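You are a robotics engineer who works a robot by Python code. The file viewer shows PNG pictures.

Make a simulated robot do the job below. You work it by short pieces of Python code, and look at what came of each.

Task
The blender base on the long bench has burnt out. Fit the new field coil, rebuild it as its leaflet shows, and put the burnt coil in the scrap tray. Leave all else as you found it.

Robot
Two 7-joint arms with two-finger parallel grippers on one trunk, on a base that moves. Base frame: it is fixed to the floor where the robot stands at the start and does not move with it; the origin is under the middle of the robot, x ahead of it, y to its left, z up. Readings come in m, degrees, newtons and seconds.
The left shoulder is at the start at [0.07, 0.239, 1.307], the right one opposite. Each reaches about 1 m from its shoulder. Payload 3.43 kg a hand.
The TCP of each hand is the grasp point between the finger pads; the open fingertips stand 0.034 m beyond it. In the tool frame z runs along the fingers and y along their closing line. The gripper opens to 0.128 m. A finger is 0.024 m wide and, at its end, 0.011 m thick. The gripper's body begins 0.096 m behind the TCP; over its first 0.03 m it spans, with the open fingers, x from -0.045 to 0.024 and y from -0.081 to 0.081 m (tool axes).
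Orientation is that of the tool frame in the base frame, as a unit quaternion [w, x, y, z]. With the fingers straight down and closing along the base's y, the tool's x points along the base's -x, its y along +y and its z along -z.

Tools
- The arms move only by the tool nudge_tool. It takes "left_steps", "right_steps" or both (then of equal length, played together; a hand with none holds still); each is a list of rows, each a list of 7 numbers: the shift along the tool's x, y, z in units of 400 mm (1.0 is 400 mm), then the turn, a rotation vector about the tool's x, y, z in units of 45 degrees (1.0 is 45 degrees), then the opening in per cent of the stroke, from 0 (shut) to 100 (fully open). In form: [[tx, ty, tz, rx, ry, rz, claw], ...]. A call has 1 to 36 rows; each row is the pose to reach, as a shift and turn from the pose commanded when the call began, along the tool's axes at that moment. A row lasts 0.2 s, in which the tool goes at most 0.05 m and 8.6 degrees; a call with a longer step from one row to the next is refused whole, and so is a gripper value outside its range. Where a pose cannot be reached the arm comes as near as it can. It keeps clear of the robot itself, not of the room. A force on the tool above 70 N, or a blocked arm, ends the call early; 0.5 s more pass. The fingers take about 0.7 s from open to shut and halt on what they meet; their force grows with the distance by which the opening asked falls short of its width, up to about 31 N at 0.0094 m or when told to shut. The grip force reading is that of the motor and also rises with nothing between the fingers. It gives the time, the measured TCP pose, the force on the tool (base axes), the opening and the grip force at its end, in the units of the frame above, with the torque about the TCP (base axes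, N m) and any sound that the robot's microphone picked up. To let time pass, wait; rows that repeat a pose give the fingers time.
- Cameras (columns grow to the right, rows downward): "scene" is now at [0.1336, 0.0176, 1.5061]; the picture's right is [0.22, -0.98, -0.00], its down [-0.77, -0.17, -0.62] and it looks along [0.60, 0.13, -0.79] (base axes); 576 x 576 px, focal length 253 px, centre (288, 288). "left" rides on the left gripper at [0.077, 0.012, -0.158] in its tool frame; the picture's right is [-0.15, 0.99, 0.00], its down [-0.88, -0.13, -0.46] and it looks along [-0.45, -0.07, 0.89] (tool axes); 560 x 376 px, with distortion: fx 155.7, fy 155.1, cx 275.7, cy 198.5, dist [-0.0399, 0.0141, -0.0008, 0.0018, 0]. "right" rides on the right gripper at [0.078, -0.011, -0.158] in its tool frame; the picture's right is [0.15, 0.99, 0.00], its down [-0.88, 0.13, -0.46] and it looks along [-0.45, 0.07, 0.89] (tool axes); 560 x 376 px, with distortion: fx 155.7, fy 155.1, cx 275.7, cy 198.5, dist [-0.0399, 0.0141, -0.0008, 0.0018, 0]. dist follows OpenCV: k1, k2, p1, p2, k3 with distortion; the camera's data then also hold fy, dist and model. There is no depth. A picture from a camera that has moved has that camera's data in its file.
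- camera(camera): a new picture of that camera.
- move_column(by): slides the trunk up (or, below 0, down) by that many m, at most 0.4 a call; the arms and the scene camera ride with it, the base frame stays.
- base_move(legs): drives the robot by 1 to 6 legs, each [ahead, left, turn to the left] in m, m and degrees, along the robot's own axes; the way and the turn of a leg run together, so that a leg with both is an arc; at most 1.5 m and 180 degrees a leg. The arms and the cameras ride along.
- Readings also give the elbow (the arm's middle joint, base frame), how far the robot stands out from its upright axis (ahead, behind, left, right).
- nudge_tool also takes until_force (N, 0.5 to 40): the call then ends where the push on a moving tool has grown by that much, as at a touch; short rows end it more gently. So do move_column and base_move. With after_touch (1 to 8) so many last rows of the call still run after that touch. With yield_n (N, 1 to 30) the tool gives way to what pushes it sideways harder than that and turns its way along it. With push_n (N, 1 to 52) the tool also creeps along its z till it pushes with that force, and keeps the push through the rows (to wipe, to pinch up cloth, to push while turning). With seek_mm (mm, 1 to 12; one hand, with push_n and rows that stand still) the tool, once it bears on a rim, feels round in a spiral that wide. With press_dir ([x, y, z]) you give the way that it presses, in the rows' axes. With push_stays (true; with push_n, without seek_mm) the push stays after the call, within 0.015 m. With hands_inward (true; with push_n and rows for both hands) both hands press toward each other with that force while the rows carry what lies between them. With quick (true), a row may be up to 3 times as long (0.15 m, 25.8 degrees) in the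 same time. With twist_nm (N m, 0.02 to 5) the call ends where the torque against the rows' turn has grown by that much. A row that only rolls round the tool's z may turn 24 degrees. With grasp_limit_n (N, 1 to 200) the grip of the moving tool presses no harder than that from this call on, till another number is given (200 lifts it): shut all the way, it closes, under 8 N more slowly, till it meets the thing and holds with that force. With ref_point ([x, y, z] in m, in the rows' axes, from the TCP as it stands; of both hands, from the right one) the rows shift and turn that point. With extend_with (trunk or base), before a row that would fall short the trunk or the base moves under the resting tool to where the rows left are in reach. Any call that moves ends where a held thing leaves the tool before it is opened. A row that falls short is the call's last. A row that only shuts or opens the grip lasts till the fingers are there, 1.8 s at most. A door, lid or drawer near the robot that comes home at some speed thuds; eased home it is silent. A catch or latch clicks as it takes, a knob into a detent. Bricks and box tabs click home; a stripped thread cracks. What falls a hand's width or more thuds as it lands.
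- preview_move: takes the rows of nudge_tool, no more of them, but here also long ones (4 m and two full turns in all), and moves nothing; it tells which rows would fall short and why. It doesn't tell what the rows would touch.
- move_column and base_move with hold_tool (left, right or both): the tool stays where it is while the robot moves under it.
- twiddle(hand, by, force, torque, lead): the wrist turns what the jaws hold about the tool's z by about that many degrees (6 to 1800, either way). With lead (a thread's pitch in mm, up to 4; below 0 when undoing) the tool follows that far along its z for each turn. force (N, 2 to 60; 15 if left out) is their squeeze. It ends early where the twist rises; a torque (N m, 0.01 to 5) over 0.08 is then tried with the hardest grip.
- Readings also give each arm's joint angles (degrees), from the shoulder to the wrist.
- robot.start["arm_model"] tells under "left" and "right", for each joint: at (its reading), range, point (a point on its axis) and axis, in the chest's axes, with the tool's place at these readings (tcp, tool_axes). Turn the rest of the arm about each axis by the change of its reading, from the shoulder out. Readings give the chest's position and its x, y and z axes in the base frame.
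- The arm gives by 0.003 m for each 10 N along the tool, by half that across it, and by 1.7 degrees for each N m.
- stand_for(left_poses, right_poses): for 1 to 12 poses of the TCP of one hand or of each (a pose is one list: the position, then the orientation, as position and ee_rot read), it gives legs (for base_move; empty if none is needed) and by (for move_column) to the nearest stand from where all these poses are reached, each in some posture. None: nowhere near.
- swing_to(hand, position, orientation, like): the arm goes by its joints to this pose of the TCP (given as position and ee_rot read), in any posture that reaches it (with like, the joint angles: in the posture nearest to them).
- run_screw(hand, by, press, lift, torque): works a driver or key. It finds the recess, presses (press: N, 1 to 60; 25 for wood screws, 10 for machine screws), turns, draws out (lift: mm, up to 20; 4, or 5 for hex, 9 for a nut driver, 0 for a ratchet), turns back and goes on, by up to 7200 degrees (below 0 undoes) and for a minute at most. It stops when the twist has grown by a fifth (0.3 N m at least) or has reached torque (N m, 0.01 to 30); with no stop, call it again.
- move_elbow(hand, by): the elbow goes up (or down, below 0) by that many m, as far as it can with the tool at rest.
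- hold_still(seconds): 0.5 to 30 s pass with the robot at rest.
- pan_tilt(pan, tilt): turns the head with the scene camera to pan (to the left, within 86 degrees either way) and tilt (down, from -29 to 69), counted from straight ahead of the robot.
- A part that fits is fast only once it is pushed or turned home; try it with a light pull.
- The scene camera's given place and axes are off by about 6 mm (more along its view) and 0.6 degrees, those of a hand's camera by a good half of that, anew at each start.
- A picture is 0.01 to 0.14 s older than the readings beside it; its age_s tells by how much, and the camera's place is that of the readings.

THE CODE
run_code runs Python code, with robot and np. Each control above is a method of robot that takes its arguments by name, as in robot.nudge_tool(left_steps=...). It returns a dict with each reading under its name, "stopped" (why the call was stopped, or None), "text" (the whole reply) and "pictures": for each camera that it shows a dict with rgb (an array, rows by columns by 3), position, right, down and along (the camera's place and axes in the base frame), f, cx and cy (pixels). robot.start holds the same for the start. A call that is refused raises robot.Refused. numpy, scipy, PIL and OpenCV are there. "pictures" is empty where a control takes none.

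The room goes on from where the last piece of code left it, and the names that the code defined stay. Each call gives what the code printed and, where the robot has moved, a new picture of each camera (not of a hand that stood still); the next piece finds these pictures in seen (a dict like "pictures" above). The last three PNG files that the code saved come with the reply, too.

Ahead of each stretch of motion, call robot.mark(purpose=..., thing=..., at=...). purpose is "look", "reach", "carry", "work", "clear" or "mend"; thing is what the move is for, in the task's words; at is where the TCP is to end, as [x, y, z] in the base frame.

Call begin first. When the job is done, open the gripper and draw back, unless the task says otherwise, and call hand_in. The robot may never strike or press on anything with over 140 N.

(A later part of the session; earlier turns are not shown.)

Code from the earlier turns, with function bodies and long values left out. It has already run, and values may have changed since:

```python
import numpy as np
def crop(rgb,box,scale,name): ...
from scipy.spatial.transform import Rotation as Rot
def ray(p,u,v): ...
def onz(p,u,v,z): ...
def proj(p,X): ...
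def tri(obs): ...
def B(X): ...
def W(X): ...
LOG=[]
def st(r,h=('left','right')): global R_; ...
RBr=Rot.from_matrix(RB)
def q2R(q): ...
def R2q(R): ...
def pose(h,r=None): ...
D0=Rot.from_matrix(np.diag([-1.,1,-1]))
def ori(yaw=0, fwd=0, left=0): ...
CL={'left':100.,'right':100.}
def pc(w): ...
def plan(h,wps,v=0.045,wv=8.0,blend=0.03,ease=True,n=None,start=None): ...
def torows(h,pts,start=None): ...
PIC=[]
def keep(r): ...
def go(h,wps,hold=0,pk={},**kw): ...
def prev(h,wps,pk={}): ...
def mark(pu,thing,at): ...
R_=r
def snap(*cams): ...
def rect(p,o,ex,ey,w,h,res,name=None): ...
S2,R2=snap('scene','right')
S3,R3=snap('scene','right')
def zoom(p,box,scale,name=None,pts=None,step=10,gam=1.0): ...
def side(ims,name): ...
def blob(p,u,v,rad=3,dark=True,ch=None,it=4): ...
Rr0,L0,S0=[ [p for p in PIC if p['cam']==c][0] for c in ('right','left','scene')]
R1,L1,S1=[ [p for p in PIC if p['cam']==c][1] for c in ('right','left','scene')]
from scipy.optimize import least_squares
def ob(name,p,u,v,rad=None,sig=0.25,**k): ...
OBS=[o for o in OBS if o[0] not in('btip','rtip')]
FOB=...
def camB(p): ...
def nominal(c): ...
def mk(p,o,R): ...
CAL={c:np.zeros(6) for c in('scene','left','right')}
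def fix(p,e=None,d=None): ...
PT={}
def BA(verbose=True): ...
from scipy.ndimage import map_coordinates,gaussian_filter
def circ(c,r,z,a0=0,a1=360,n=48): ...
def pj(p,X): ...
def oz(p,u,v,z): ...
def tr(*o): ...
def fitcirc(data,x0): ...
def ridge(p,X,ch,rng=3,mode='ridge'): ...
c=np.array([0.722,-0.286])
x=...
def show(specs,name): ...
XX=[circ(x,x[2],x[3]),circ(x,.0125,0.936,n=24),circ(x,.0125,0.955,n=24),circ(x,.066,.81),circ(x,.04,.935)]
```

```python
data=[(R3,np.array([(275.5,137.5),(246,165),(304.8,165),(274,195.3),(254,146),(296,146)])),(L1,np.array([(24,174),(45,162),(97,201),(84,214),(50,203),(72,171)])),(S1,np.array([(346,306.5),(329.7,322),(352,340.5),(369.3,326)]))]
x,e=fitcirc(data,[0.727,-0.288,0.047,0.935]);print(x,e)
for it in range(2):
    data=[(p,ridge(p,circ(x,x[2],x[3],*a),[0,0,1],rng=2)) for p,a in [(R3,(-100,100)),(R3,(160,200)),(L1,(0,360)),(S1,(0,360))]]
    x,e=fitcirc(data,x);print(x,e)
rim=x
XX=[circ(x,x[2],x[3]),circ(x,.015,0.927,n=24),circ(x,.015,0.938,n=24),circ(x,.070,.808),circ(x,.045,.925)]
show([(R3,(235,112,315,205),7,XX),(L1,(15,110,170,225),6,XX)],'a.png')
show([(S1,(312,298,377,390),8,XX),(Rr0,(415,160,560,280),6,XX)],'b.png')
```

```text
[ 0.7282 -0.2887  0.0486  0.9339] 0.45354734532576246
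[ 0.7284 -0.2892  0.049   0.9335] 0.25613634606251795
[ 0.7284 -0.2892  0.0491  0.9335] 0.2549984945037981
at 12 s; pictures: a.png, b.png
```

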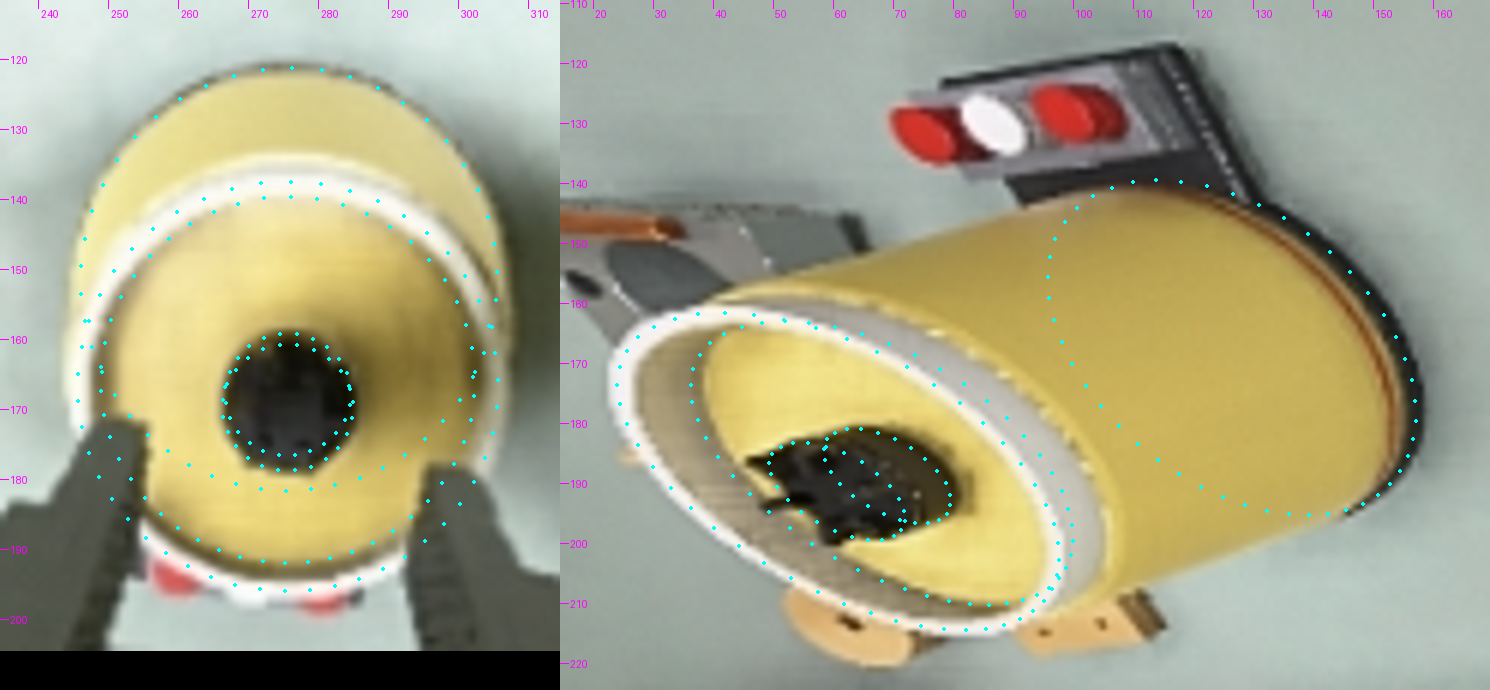

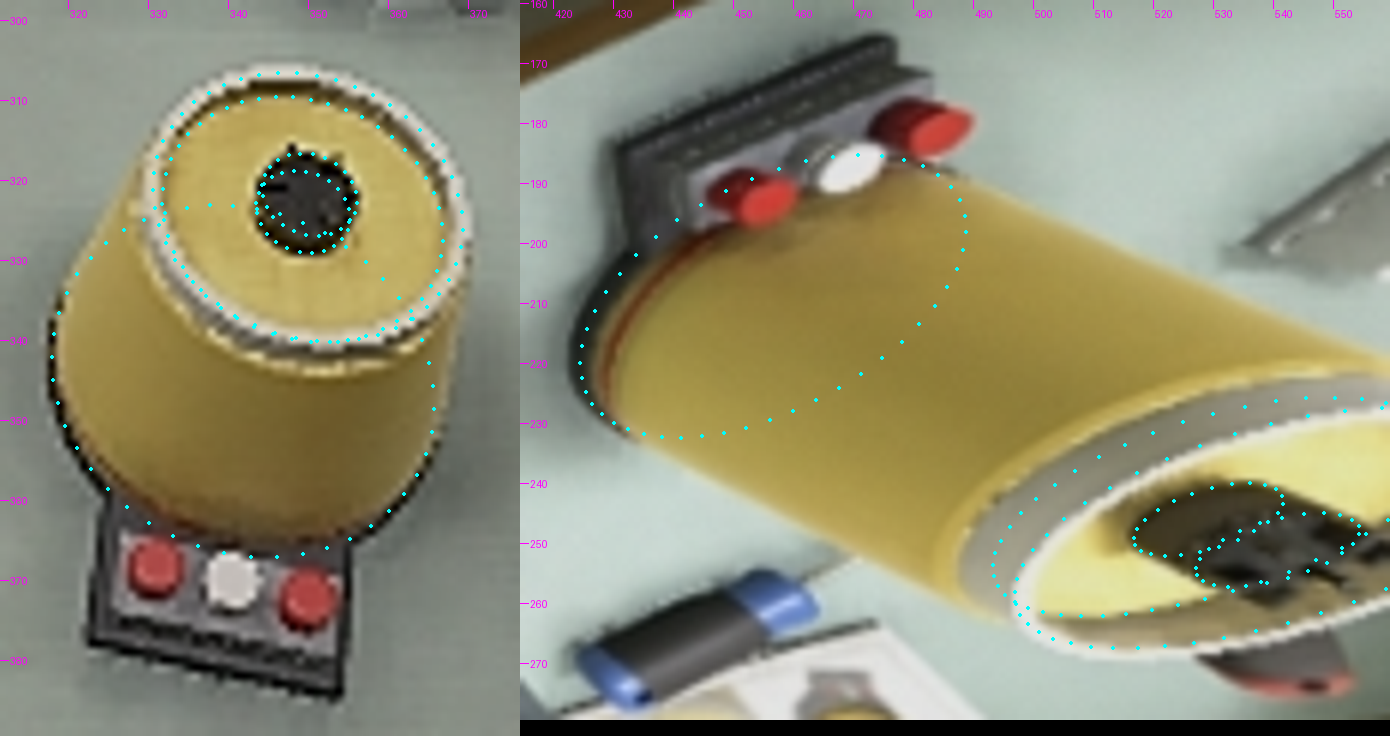

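```python
NOM={c:nominal(c) for c in('left','right')}
NOM['right']=(NOM['right'][0]*0.6+0.4*np.array([.078,-.011,-.158]),NOM['right'][1])
NOM['left']=(NOM['left'][0]*0.5+0.5*np.array([.077,.012,-.158]),NOM['left'][1])
CUR={}
def pic(c):
    rr=robot.camera(camera=c);p=dict(rr['pictures'][c]);p['cam']=c;p['clock']=R_['clock']
    if c!='scene': p['tcp']=rawpose(c)
    PIC.append(p);return p
def rawpose(h,r=None):
    r=r or R_
    return B(r[h+'_position']),RBr.inv()*q2R(r[h+'_ee_rot'])
def sense(h):
    p=pic(h);o,R=camB(p);Rt=R*NOM[h][1].inv();t=o-Rt.apply(NOM[h][0]);t0,R0=rawpose(h)
    Rm=Rot.concatenate([Rt,R0]).mean();CUR[h]=((t+t0)/2,Rm);p['fused']=CUR[h]
    e=(Rm*D0.inv()).as_euler('zyx',degrees=True)
    print('   ',h,'fused',CUR[h][0],'cam',t,'ypr',e.round(2));return p
def pose(h,r=None): return CUR[h] if (r is None and h in CUR) else rawpose(h,r)
LAST={}
def go(h,wps,hold=0,pk={},**kw):
    pts=plan(h,wps,**pk);pts+= [pts[-1]]*hold
    r=robot.nudge_tool(**{h+'_steps':torows(h,pts)},**kw);CL[h]=pts[-1][2]
    return done(r,h)
def done(r,*hs):
    LOG.append(r);st(r,hs)
    extra=[l for l in r['text'].split('\n') if not l.startswith(('left_','right_','clock','trunk','robot x','stands','chest','head'))]
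    if extra: print('   ',' | '.join(extra))
    for h in hs: LAST[h]=sense(h)
    return r
def grip(h,c,**kw):
    r=robot.nudge_tool(**{h+'_steps':[[0,0,0,0,0,0,float(c)]]},**kw);CL[h]=c;return done(r,h)
def rel(h,d,c=None,hold=0,pk={},**kw):
    return go(h,[(pose(h)[0]+np.array(d),None,c)],hold=hold,pk=pk,**kw)
A=np.array([0.7284,-0.2892])
sense('right')
mark('reach','blender base coupler',[*A,0.962])
go('right',[([*A,0.962],ori(-180),pc(0.046))],pk=dict(v=0.02))
R4=LAST['right']
grip('right',0)
R5=LAST['right']
side([zoom(R4,(225,130,325,230),6),zoom(R5,(225,130,325,230),6)],'a.png')
```

```text
right fused [ 0.7252 -0.2881  1.022 ] cam [ 0.7252 -0.2881  1.022 ] ypr [179.87  -0.09  -0.12]
t 13.7 stopped None
right B [ 0.7261 -0.2886  0.9619] q [-0.001, 0.94, 0.341, 0.0] F [ 0.2 -0.1  0.7] T [-0.01 -0.02  0.  ] w 0.0456 g 0.1 J [70.0, 27.1, -83.6, 118.9, -107.2, 95.6, 89.6]
    right joints allow a turn about the tool's z of: [90.0, -260.0]
    right fused [ 0.7267 -0.2893  0.9621] cam [ 0.7273 -0.2901  0.9623] ypr [-179.72   -0.04    0.11]
t 14.7 stopped None
right B [ 0.7269 -0.2901  0.9624] q [0.0, 0.94, 0.34, 0.0] F [-0.4 -1.5  0.8] T [-0.04  0.   -0.02] w 0.031 g 31.8 J [70.1, 27.1, -83.6, 118.7, -107.0, 95.8, 89.6]
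    right joints allow a turn about the tool's z of: [90.0, -260.0]
    right fused [ 0.7271 -0.2901  0.9621] cam [ 0.7273 -0.2901  0.9619] ypr [-179.77    0.07   -0.02]
at 15 s; pictures: scene, right, a.png
```

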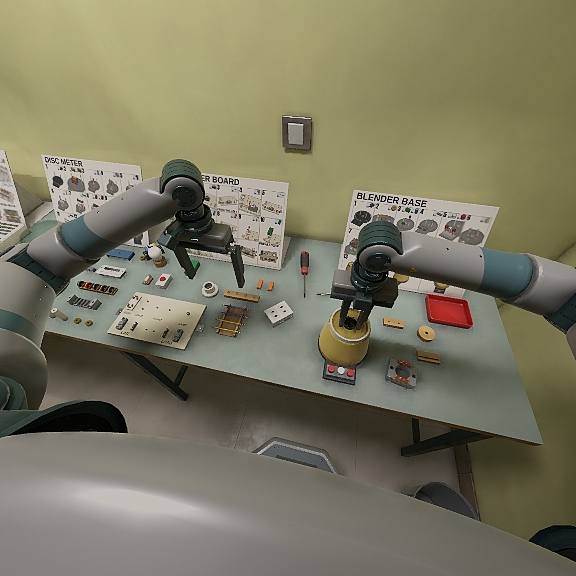

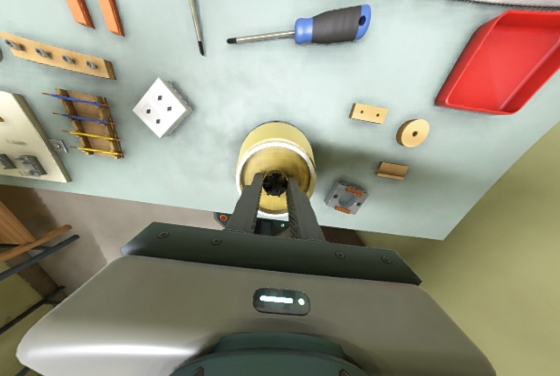

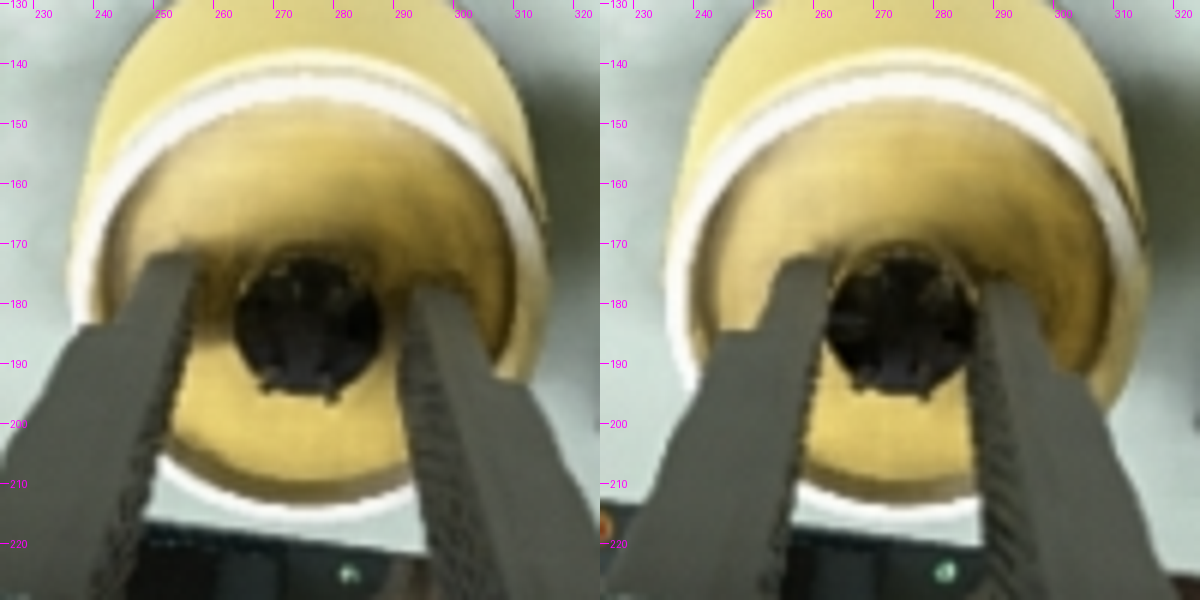

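```python
def sense(h):
    p=pic(h);o,R=camB(p);Rt=R*NOM[h][1].inv();t=o-Rt.apply(NOM[h][0]);t0,R0=rawpose(h)
    CUR[h]=(t,Rt);p['fused']=CUR[h]
    e=(Rt*D0.inv()).as_euler('zyx',degrees=True)
    print('   ',h,'pose',t,'ypr',e.round(2));return p
sense('right');G={'coupler':pose('right')}
mark('work','blender base coupler',[*A,0.968])
rel('right',[0,0,0.006],hold=2,pk=dict(v=0.002,ease=False),until_force=20)
R6=LAST['right'];S6=pic('scene');L6=pic('left')
side([zoom(L1,(15,110,170,225),5),zoom(L6,(15,110,170,225),5)],'a.png')
```

```text
right pose [ 0.7273 -0.2901  0.9619] ypr [-179.71    0.15   -0.05]
t 16.1 stopped None
right B [ 0.7256 -0.2895  0.9689] q [-0.001, 0.94, 0.34, -0.001] F [ 0.  -0.9 -0.1] T [ 0.04 -0.02  0.02] w 0.031 g 30.6 J [70.6, 27.1, -83.2, 119.1, -106.3, 96.2, 89.9]
    right joints allow a turn about the tool's z of: [90.0, -260.0] | heard: pop
    right pose [ 0.7268 -0.2889  0.9692] ypr [-179.79    0.08   -0.09]
at 16 s; pictures: scene, right, a.png
```

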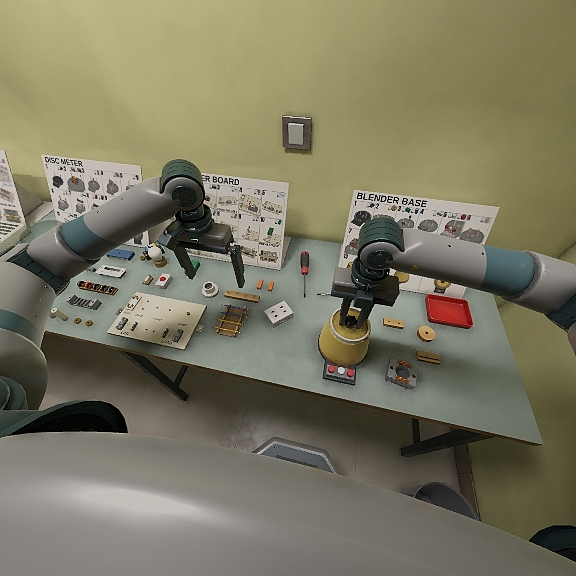

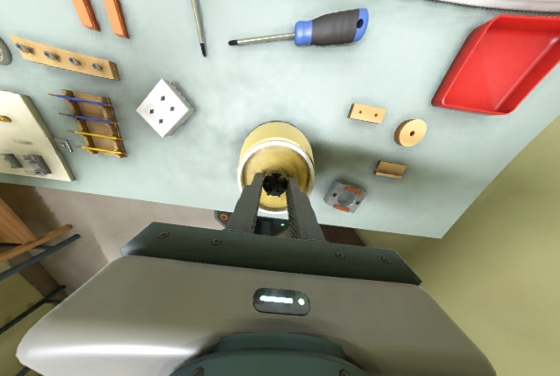

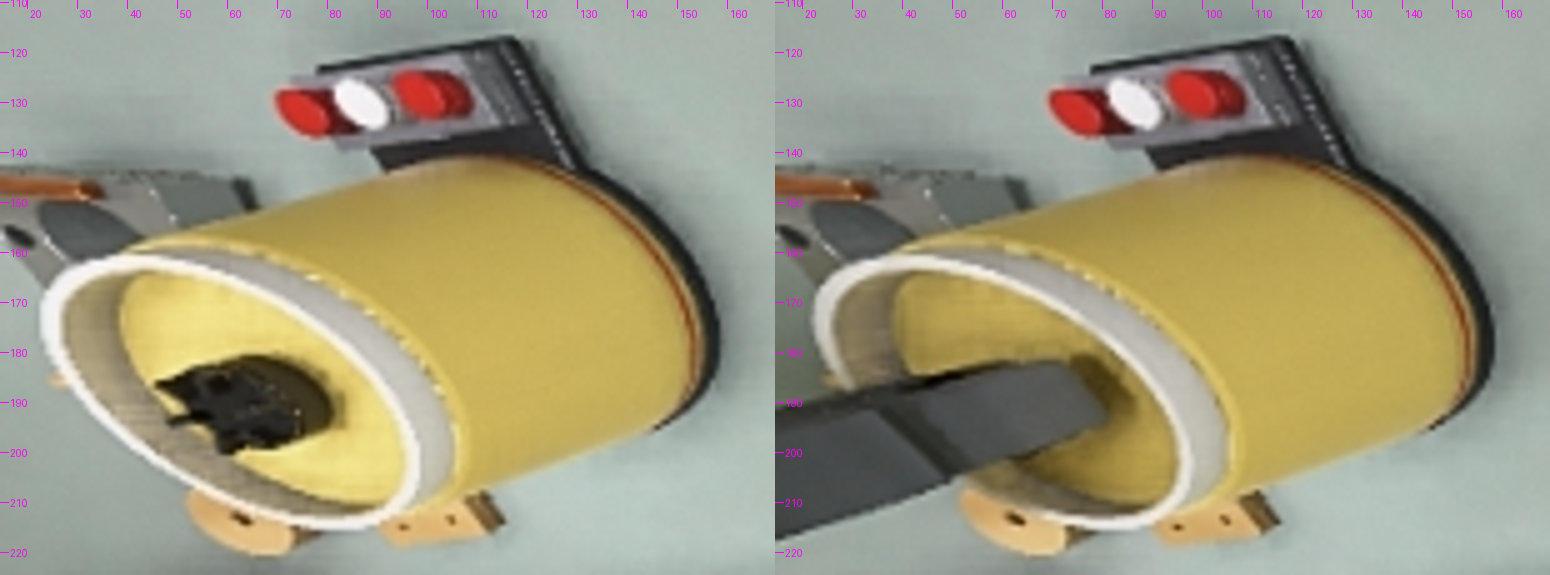

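```python
PK={'coupler':np.array([0.765,-0.452])}
p0,R0=pose('right')
mark('carry','blender base coupler',[*PK['coupler'],0.836])
go('right',[(p0+[0,0,0.035],None),([0.76,-0.44,0.995],None),([*PK['coupler'],0.848],None)],pk=dict(v=0.035,blend=0.015))
R7=LAST['right'];S7=pic('scene')
rel('right',[0,0,-0.02],pk=dict(v=0.002,ease=False),until_force=2.5)
R8=LAST['right']
```

```text
t 19.0 stopped None
right B [ 0.765  -0.4534  0.8459] q [-0.001, 0.94, 0.341, -0.001] F [-0.   0.3 -1.8] T [-0.02  0.03  0.01] w 0.031 g 30.9 J [60.2, 45.6, -85.7, 110.1, -115.5, 81.2, 65.5]
    right joints allow a turn about the tool's z of: [130.0, -250.0]
    right pose [ 0.764  -0.4546  0.8466] ypr [-179.64    0.2     0.09]
t 21.1 stopped stopped in row 8 (right hand): the force on the tool changed by as much as was asked; the commanded pose now lies on the row's line, as far along as the tool got
right B [ 0.7653 -0.4528  0.8359] q [-0.001, 0.94, 0.341, -0.001] F [0.4 0.7 0.5] T [0.   0.   0.02] w 0.031 g 31.4 J [59.4, 45.2, -85.9, 109.1, -116.3, 80.4, 65.1]
    right joints allow a turn about the tool's z of: [130.0, -250.0] | stopped in row 8 (right hand): the force on the tool changed by as much as was asked; the commanded pose now lies on the row's line, as far along as the tool got
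    right pose [ 0.7648 -0.4533  0.8357] ypr [-179.74    0.22    0.09]
at 21 s; pictures: scene, right
```

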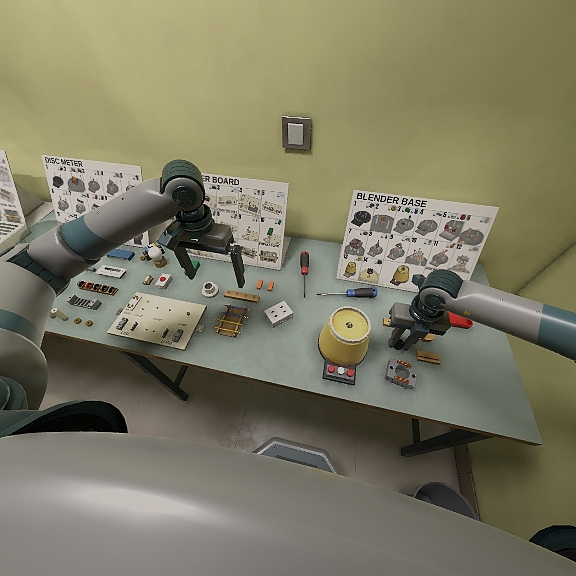

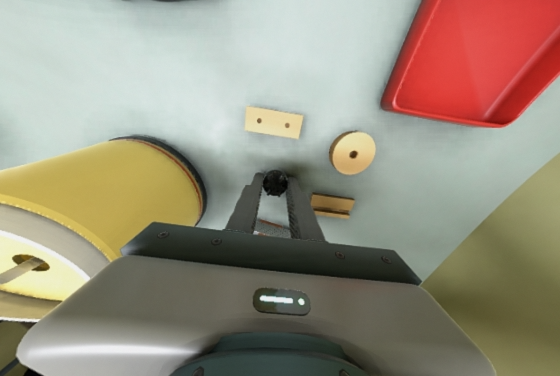

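```python
for p,d in [(R8,dict(hL=(259.5,121),hR=(287.5,125.5),puck=(353,155)))]:
    for n,(u,v) in d.items(): print(n,ob(n,p,u,v,6 if n=='puck' else 4.5,sig=0.4 if n!='puck' else 1.0))
for n in ['hL','hR','puck','sA','sB','sC','sD','cL','cR']:
    u,v=pj(R5,PT[n])[0];print(n,(u,v),ob(n,R5,u,v,4.5 if n!='puck' else 5,sig=0.3 if n[0] in 'hs' else 0.6))
FOB+=[('right',.0456,1,-1,257.3,171.8),('right',.0456,1,1,293.3,177.3)]
BA()
x=rim
for it in range(2):
    data=[(p,ridge(p,circ(x,x[2],x[3],*a),[0,0,1],rng=2)) for p,a in [(R3,(-100,100)),(R3,(160,200)),(R4,(-90,90)),(R4,(160,200)),(L1,(0,360)),(S1,(0,360)),(R8,(-150,0))]]
    x,e=fitcirc(data,x);print(x,e)
rim=x
XX=[circ(x,x[2],x[3]),circ(x,.051,0.922),circ(x,.054,0.919),circ(x,.066,.81),circ(x,.071,.80),circ(x,.003,.935,n=8),circ(x,.008,.922,n=16)]
show([(R8,(0,120,220,330),6,XX)],'a.png')
zoom(R8,(235,95,395,230),8,'b.png');
```

```text
hL (258.73425485170264, 120.28542658366896)
hR (286.8147744856439, 125.02407014728638)
puck (353.06538503019846, 154.28826035375323)
hL (np.float64(359.9142810074785), np.float64(113.01827695438837)) (361.48550185873603, 111.4631970260223)
hR (np.float64(375.83733523098675), np.float64(116.05493081431392)) (377.30971272229823, 114.70478796169633)
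puck (np.float64(412.412747758557), np.float64(134.76915096323899)) (414.3851664559629, 133.38042562157608)
sA (np.float64(159.03173741178577), np.float64(98.63606476526708)) (159.35002121340688, 97.45587611370385)
sB (np.float64(168.60956909466353), np.float64(109.34038673883359)) (168.9166588367941, 108.24189608193176)
sC (np.float64(147.68679135911103), np.float64(111.97677910704651)) (147.97864050323915, 110.90822457985168)
sD (np.float64(157.21547782754078), np.float64(121.90409466488724)) (157.57292393579903, 120.93742730867646)
cL (np.float64(333.9300514701072), np.float64(196.35649951143728)) (335.16745772767723, 195.8116285968555)
cR (np.float64(357.06923762096693), np.float64(203.76717508628994)) (358.26625352112677, 203.5338591549296)
scene [0.2  4.56 4.05] [-0.49  0.14  0.13] +- [3.  3.8 2.5] [0.28 0.22 0.15]
left [-0.12  0.58  5.76] [0.   0.41 0.01] +- [1.5 1.5 3.4] [0.19 0.24 0.13]
right [ 1.58  2.37 -0.23] [-0.19 -0.11 -0.12] +- [0.4 0.7 0.9] [0.14 0.08 0.09]
rms 0.37 f [ 0.0007 -0.0006] fing [-0.5 -0.2  0.2  0.4 -0.2 -0.6 -0.8  1.   0.4 -0.4 -0.2 -0.9  0.6  0.3  0.5 -0.4]
bhole [ 0.936  -0.3735  0.8289] [0.8 0.6 2.4]
btip [ 0.8978 -0.195   0.8052] [0.6 1.3 2.2]
cL [ 0.6787 -0.423   0.8308] [0.8 0.9 2.1]
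cR [ 0.668  -0.4801  0.8286] [0.8 1.  2.1]
hL [ 0.8366 -0.4255  0.8117] [0.3 0.3 1.5]
hR [ 0.8366 -0.4556  0.8114] [0.3 0.4 1.6]
puck [ 0.8183 -0.5361  0.8136] [0.5 1.  2. ]
rhole [ 1.0584 -0.126   0.8364] [4.9 9.6 7.8]
rtip [ 0.8825 -0.149   0.8056] [0.7 1.5 2.2]
sA [ 0.8059 -0.0881  0.829 ] [0.6 1.1 1.7]
sB [ 0.7925 -0.1014  0.8289] [0.6 0.9 1.5]
sC [ 0.7834 -0.0654  0.8291] [0.7 1.  1.6]
sD [ 0.7701 -0.0788  0.8291] [0.7 0.9 1.6]
[ 0.7286 -0.2898  0.049   0.934 ] 0.4734179849438928
[ 0.7286 -0.2899  0.0489  0.934 ] 0.5187874315692038
at 21 s; pictures: a.png, b.png
```

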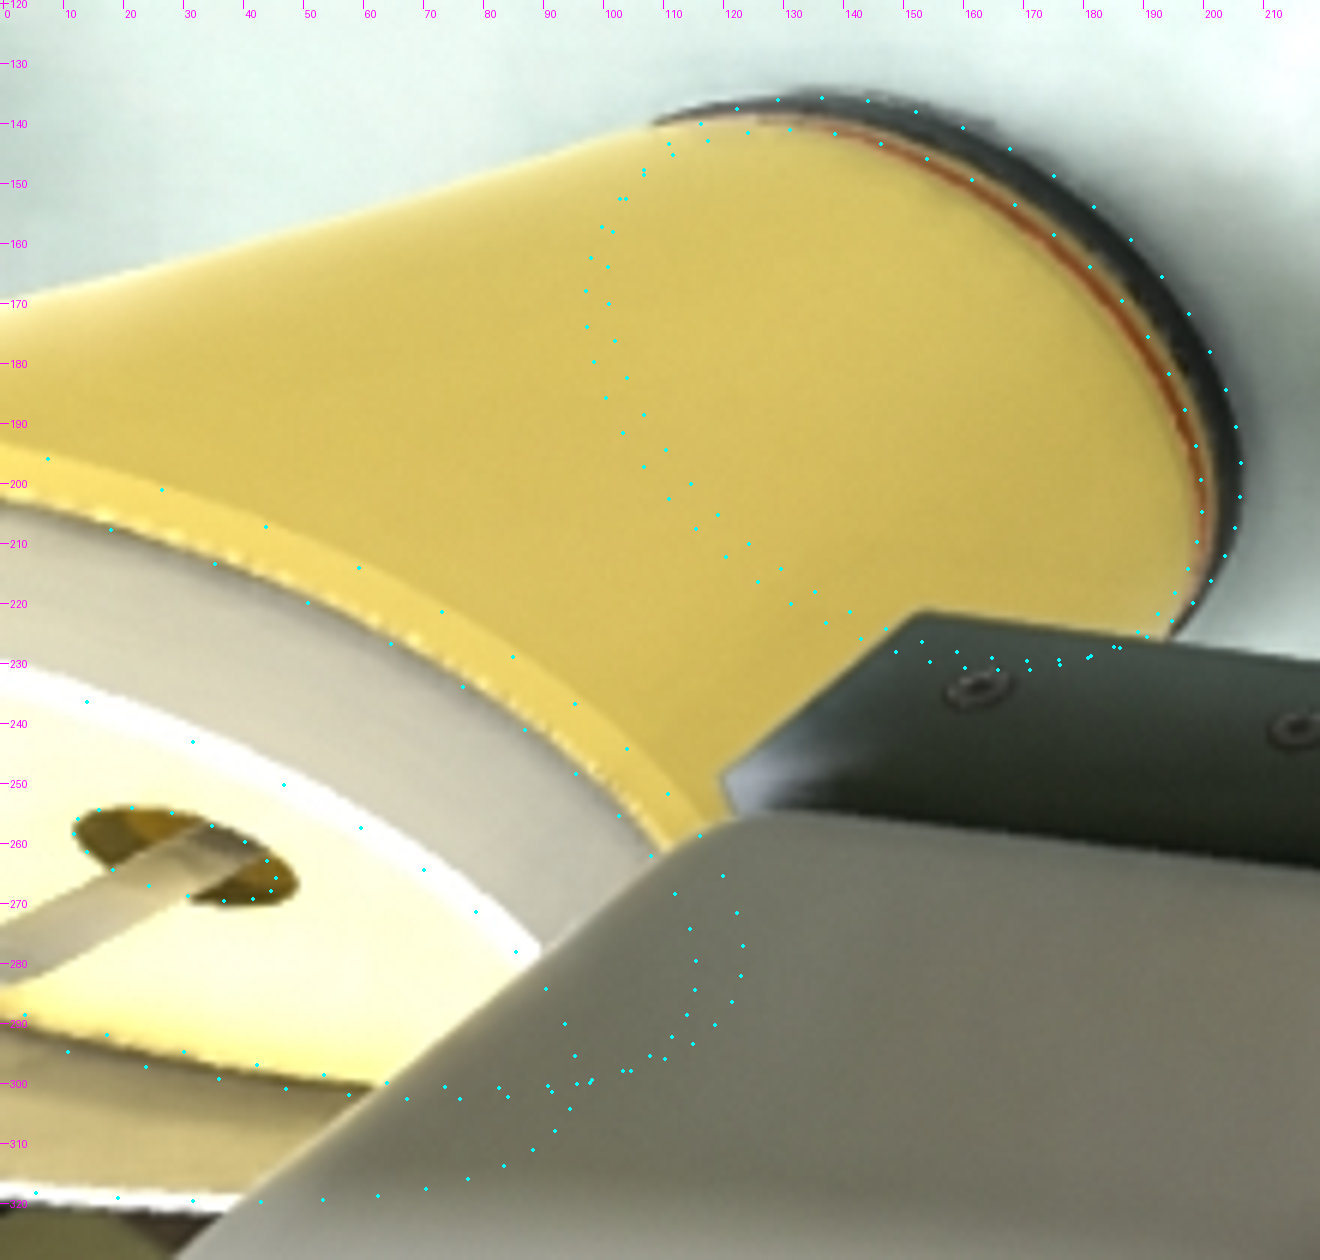

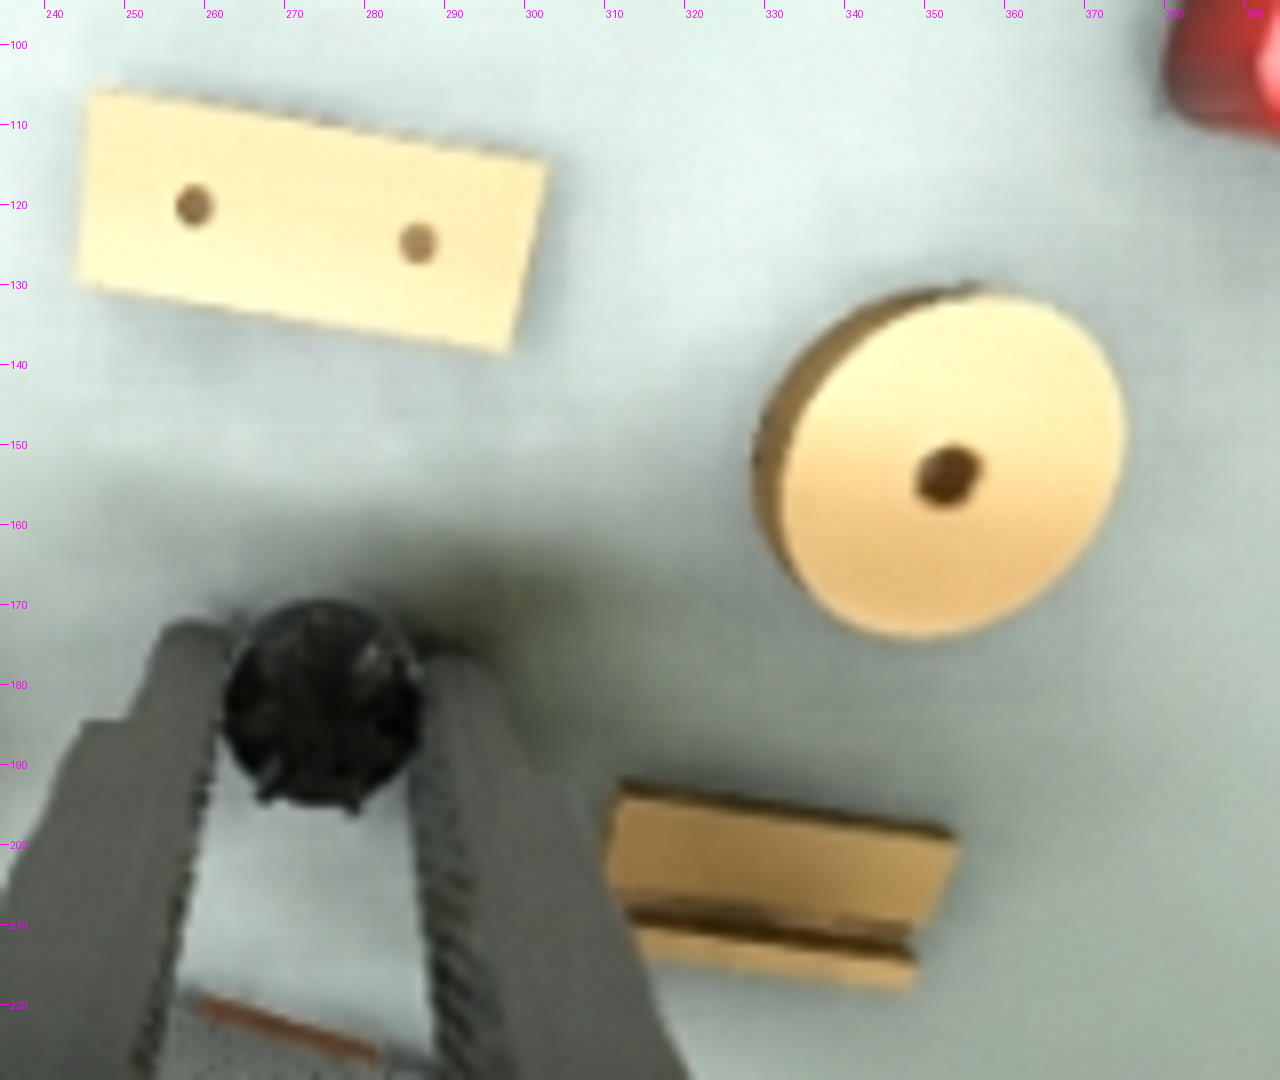

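```python
print('bench corner',oz(R5,444,239.5,.8),'tray',oz(R8,381,108,.80),oz(R8,505,126,.825))
G['coupler_park']=pose('right')
A=np.array([0.7286,-0.2900])
mark('clear','blender base coupler',[*PK['coupler'],0.88])
grip('right',pc(0.046))
p0,_=pose('right')
mark('reach','blender base housing',[*A,0.959])
go('right',[(p0+[0,0,0.04],None,pc(.046)),([0.755,-0.42,0.995],ori(-180),80),([*A,1.0],ori(-180),pc(.124)),([*A,0.9595],ori(-180),pc(.124))],pk=dict(v=0.035,blend=0.02))
R9=LAST['right']
show([(R9,(205,125,345,225),8,[circ(A,.051,.934),circ(A,.008,.922,n=16)])],'a.png')
```

```text
bench corner [ 0.5828 -0.7827  0.8   ] tray [ 0.8693 -0.555   0.8   ] [ 0.8684 -0.6675  0.825 ]
t 21.6 stopped None
right B [ 0.7652 -0.4529  0.836 ] q [-0.001, 0.94, 0.341, -0.001] F [-0.6  0.8 -0.7] T [-0.02  0.01  0.02] w 0.0462 g 0.0 J [59.4, 45.2, -85.9, 109.0, -116.2, 80.4, 65.1]
    right joints allow a turn about the tool's z of: [130.0, -250.0]
    right pose [ 0.7647 -0.4534  0.8358] ypr [-179.75    0.28    0.07]
t 24.7 stopped None
right B [ 0.7306 -0.2905  0.9607] q [-0.001, 0.941, 0.338, 0.002] F [-0.4  0.   0.5] T [0.02 0.01 0.02] w 0.124 g 0.1 J [69.7, 27.1, -83.3, 118.3, -107.7, 95.9, 89.4]
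    right joints allow a turn about the tool's z of: [90.0, -260.0]
    right pose [ 0.73   -0.2894  0.9599] ypr [179.88  -0.28   0.04]
at 25 s; pictures: scene, right, a.png
```

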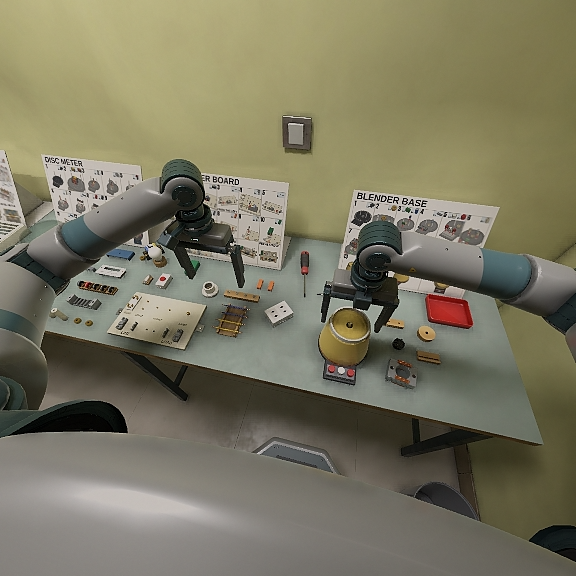

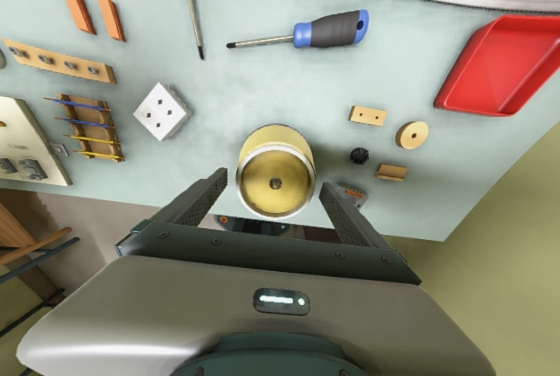

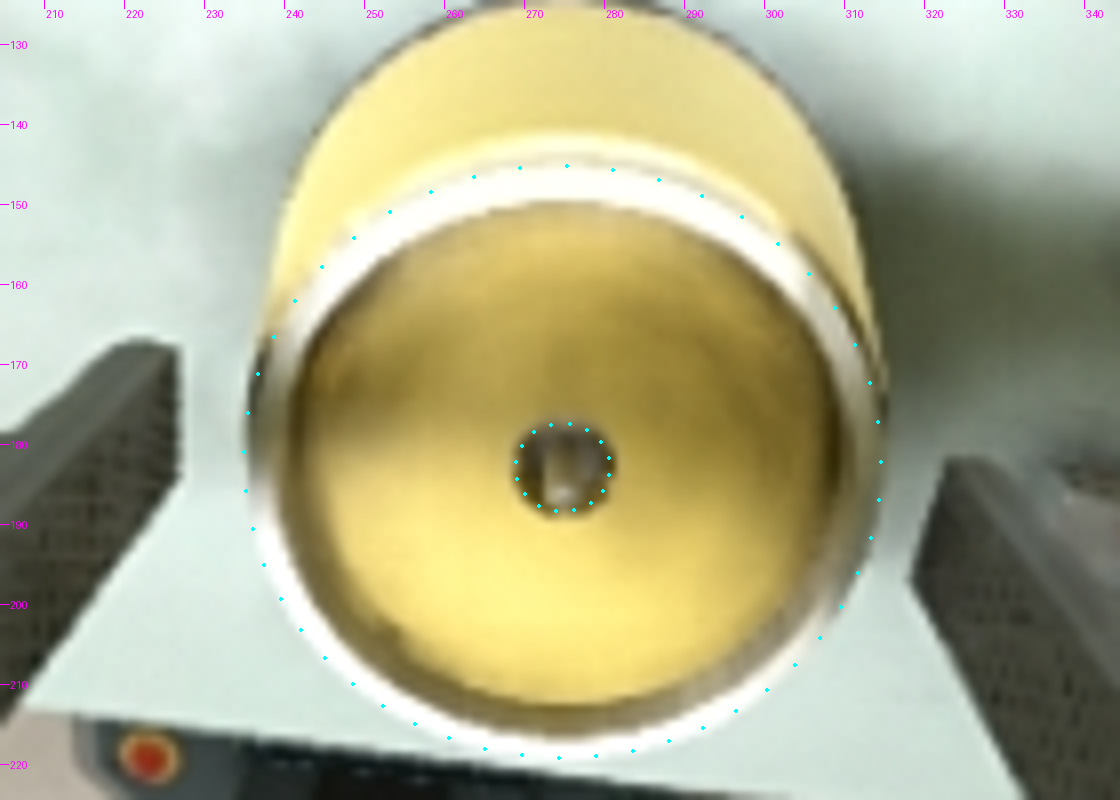

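```python
grip('right',0)
G['housing']=pose('right');R10=LAST['right']
mark('work','blender base housing',[*A,0.967])
rel('right',[0,0,0.007],hold=2,pk=dict(v=0.002,ease=False),until_force=20)
R11=LAST['right'];L11=pic('left')
side([zoom(L6,(15,110,170,225),5),zoom(L11,(15,110,170,225),5)],'a.png')
```

```text
t 25.7 stopped None
right B [ 0.7303 -0.2899  0.9613] q [-0.001, 0.941, 0.338, 0.001] F [ 0.1 -2.2  1.3] T [ 0.02 -0.01  0.02] w 0.1026 g 30.4 J [69.7, 27.1, -83.3, 118.2, -107.6, 96.0, 89.2]
    right joints allow a turn about the tool's z of: [90.0, -260.0]
    right pose [ 0.7315 -0.2918  0.96  ] ypr [179.99  -0.18  -0.22]
t 27.1 stopped None
right B [ 0.7295 -0.2899  0.9679] q [-0.001, 0.941, 0.339, 0.001] F [-0.8 -0.2 -1.3] T [ 0.04 -0.01  0.03] w 0.1022 g 30.9 J [70.2, 26.9, -82.9, 118.7, -106.9, 96.5, 89.8]
    right joints allow a turn about the tool's z of: [90.0, -260.0] | heard: pop
    right pose [ 0.7296 -0.2871  0.966 ] ypr [-179.97   -0.18   -0.07]
at 27 s; pictures: scene, right, a.png
```

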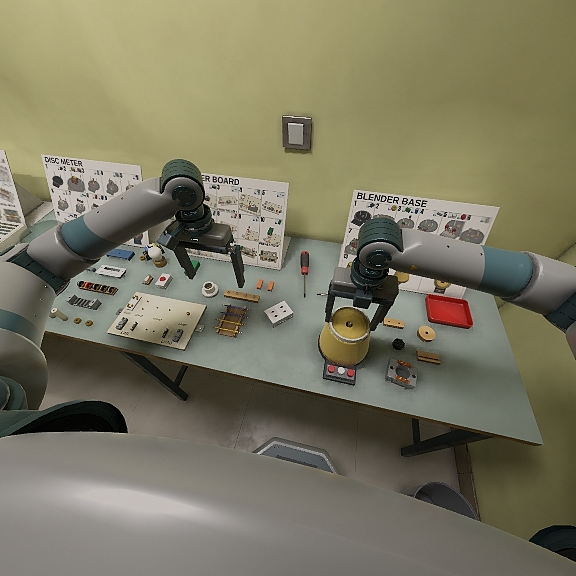

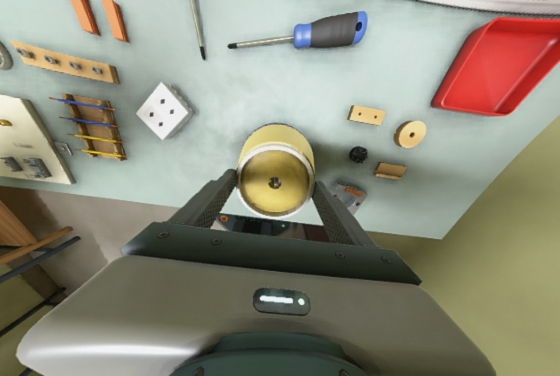

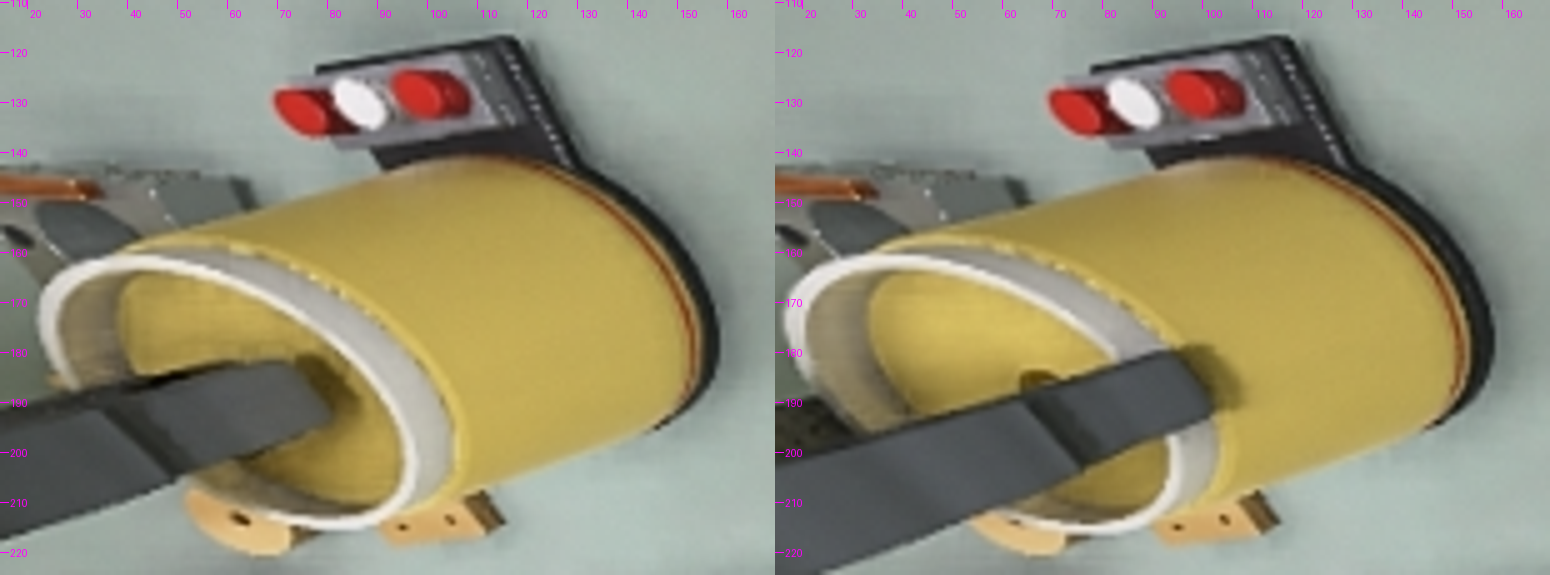

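```python
def pnp(p,names=['hL','hR','puck','sA','sB','sC','sD','bhole','btip','rtip'],ref=None):
    uv=[]
    for n in names:
        u,v=pj(p,PT[n])[0];uv.append(blob(p,u,v,4.5 if n[0] in 'hs' else 6,it=6))
    return np.array(uv)
U={k:pnp(p) for k,p in dict(R4=R4,R5=R5,R6=R6,R9=R9,R10=R10,R11=R11).items()}
names=['hL','hR','puck','sA','sB','sC','sD','bhole','btip','rtip']
# anchor points to R9's rays
X9=np.array([oz(R9,*U['R9'][i],PT[n][2]) for i,n in enumerate(names)])
for k,p in dict(R4=R4,R5=R5,R6=R6,R9=R9,R10=R10,R11=R11).items():
    f=lambda d:np.r_[((proj(fix(p,d=d),W(X9))-U[k])/0.1).ravel(),d[3:]/0.002]
    s=least_squares(f,np.zeros(6),x_scale=.001,loss='soft_l1');d=s.x
    o,R=camB(p);Rt=Rot.from_rotvec(d[3:])*R*NOM['right'][1].inv();t=o+d[:3]-Rt.apply(NOM['right'][0])
    Rc=R*NOM['right'][1].inv();tc=o-Rc.apply(NOM['right'][0])
    print(k,'pnp',t,'cam',tc,'raw',p['tcp'][0],'d',(d[:3]*1e3).round(1),np.degrees(d[3:]).round(2),'rms',(np.sqrt((s.fun[:20]**2).mean())*.1).round(2))
```

```text
R4 pnp [ 0.7264 -0.2888  0.9614] cam [ 0.7273 -0.2901  0.9623] raw [ 0.7261 -0.2886  0.9619] d [-0.9  0.9 -0.9] [ 0.11  0.01 -0.1 ] rms 0.1
R5 pnp [ 0.7263 -0.2895  0.9611] cam [ 0.7273 -0.2901  0.9619] raw [ 0.7269 -0.2901  0.9624] d [-1.1  0.3 -0.8] [ 0.05 -0.05 -0.11] rms 0.14
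R6 pnp [ 0.7261 -0.2892  0.968 ] cam [ 0.7268 -0.2889  0.9692] raw [ 0.7256 -0.2895  0.9689] d [-0.6 -0.7 -1.2] [ 0.13  0.03 -0.02] rms 0.07
R9 pnp [ 0.73   -0.2894  0.9599] cam [ 0.73   -0.2894  0.9599] raw [ 0.7306 -0.2905  0.9607] d [0. 0. 0.] [0. 0. 0.] rms 0.0
R10 pnp [ 0.73   -0.2901  0.9598] cam [ 0.7315 -0.2918  0.96  ] raw [ 0.7303 -0.2899  0.9613] d [-1.6  1.2 -0.1] [ 0.16 -0.02 -0.09] rms 0.06
R11 pnp [ 0.7289 -0.2888  0.966 ] cam [ 0.7296 -0.2871  0.966 ] raw [ 0.7295 -0.2899  0.9679] d [-0.7 -2.1  0. ] [ 0.07 -0.02 -0.13] rms 0.05
at 27 s; pictures: none, as the robot has not moved
```

```python
MEAS={}
def meas(p):
    h=p['cam'];o,R=camB(p);Rt=R*NOM[h][1].inv();t=o-Rt.apply(NOM[h][0]);t0,R0=p['tcp']
    return 0.35*t+0.65*t0,Rot.concatenate([Rt,R0]).mean()
def ypr(R): return (R*D0.inv()).as_euler('zyx',degrees=True).round(2)
def sense(h,pts=None,r=None,al=0.3,free=False):
    p=pic(h);t,R=meas(p);MEAS[h]=(t,R)
    if free or h not in CUR: CUR[h]=(t,R)
    else:
        c,Rc=CUR[h]
        if pts is not None:
            if r['stopped']:
                Q=np.array([c]+[q[0] for q in pts]);best=None
                for i in range(len(pts)):
                    a,b=Q[i],Q[i+1];k=np.clip((t-a)@(b-a)/max((b-a)@(b-a),1e-12),0,1);x=a+k*(b-a)
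                    e=np.linalg.norm(x-t)+0.1*(pts[i][1].inv()*R).magnitude()
                    if best is None or e<best[0]: best=(e,x,pts[i][1])
                c,Rc=best[1],best[2]
            else: c,Rc=pts[-1][0],pts[-1][1]
        F=np.linalg.norm(R_[h+'_ft_force'])
        if np.linalg.norm(t-c)>0.004 and F<5: al=1
        if F>5: al=0
        CUR[h]=(c+al*(t-c),Rot.from_rotvec(al*(R*Rc.inv()).as_rotvec())*Rc)
    p['fused']=MEAS[h];p['cmd']=CUR[h]
    print('   ',h,'meas',t,ypr(R),'cmd',CUR[h][0],ypr(CUR[h][1]));return p
def st(r,h=('left','right')):
    global R_
    R_=r
    print('t',r['clock'],'stopped',(r['stopped'] or '')[:90])
    for k in h:
        print('   ',k,'F',B(r[k+'_ft_force']).round(1),'T',B(r[k+'_wrist_torque']).round(2),'w',r[k+'_gripper_width'],'g',r[k+'_grasp_force'],'J',r[k+'_joint angles'])
    return r
def done(r,*hs,pts={},al=0.3,free=False):
    LOG.append(r);st(r,hs)
    extra=[l for l in r['text'].split('\n') if not l.startswith(('left_','right_','clock','trunk','robot x','stands','chest','head ','left joints','right joints','stopped in'))]
    if extra: print('   ',' | '.join(extra))
    for h in hs: LAST[h]=sense(h,pts.get(h),r,al,free)
    return r
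def go(h,wps,hold=0,pk={},**kw):
    pts=plan(h,wps,**pk);pts+= [pts[-1]]*hold
    r=robot.nudge_tool(**{h+'_steps':torows(h,pts)},**kw);CL[h]=pts[-1][2]
    return done(r,h,pts={h:pts},free=any(k in kw for k in('push_n','yield_n','after_touch')))
def grip(h,c,**kw):
    r=robot.nudge_tool(**{h+'_steps':[[0,0,0,0,0,0,float(c)]]},**kw);CL[h]=c;return done(r,h,al=0.1)
def fix(p,e=None,d=None):
    e=CAL[p['cam']] if e is None else e
    if p['cam']=='scene': o,R=camB(p)
    else:
        t,Rt=p.get('best') or meas(p);o=t+Rt.apply(NOM[p['cam']][0]);R=Rt*NOM[p['cam']][1]
    if d is not None: o=o+d[:3];R=Rot.from_rotvec(d[3:])*R
    return mk(p,o+R.apply(e[:3]),R*Rot.from_rotvec(e[3:]))
G['housing']=meas(R10);G['coupler']=meas(R5);G['coupler_park']=meas(R8)
CUR['right']=(np.array([0.7296,-0.2893,0.9668]),meas(R11)[1])
PK['housing']=np.array([0.70,-0.675])
p0,R0=pose('right')
mark('carry','blender base housing',[*PK['housing'],0.951])
go('right',[([*p0[:2],1.115],None),([*PK['housing'],1.08],None),([*PK['housing'],0.965],None)],pk=dict(v=0.035,blend=0.02))
R12=LAST['right'];S12=pic('scene');L12=pic('left')
```

```text
t 31.9 stopped 
    right F [ 0.2 -0.5 -1.7] T [ 0.02 -0.03  0.01] w 0.1022 g 30.5 J [66.9, 78.4, -81.7, 119.6, -101.3, 79.4, 42.0]
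    right meas [ 0.6988 -0.6769  0.9644] [179.9   -0.18   0.26] cmd [ 0.6996 -0.6756  0.9648] [179.99  -0.17   0.08]
at 32 s; pictures: scene, right
```

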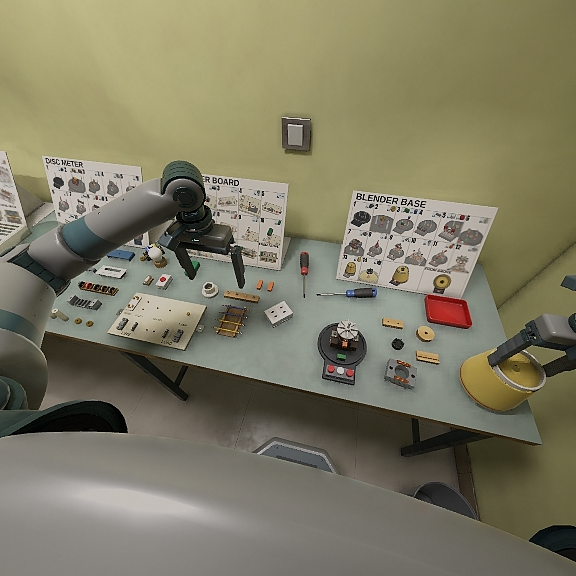

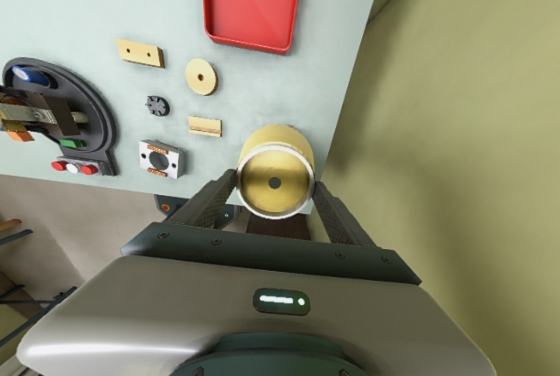

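```python
rel('right',[0,0,-0.022],pk=dict(v=0.002,ease=False),until_force=3.5)
R13=LAST['right'];G['housing_park']=(pose('right')[0].copy(),pose('right')[1])
zoom(L12,(20,105,170,225),8,'a.png')
zoom(R13,(0,35,130,185),8,'b.png')
zoom(S12,(312,310,377,390),12,'c.png');
```

```text
t 34.5 stopped stopped in row 11 (right hand): the force on the tool changed by as much as was asked; the
    right F [-0.3 -0.3 -1.6] T [0.02 0.02 0.01] w 0.1018 g 30.0 J [65.3, 77.9, -82.2, 119.1, -102.7, 77.8, 42.2]
    right meas [ 0.6978 -0.6763  0.9504] [179.94  -0.13   0.18] cmd [ 0.6991 -0.6758  0.9504] [179.97  -0.16   0.11]
at 34 s; pictures: scene, right, a.png, b.png, c.png
```

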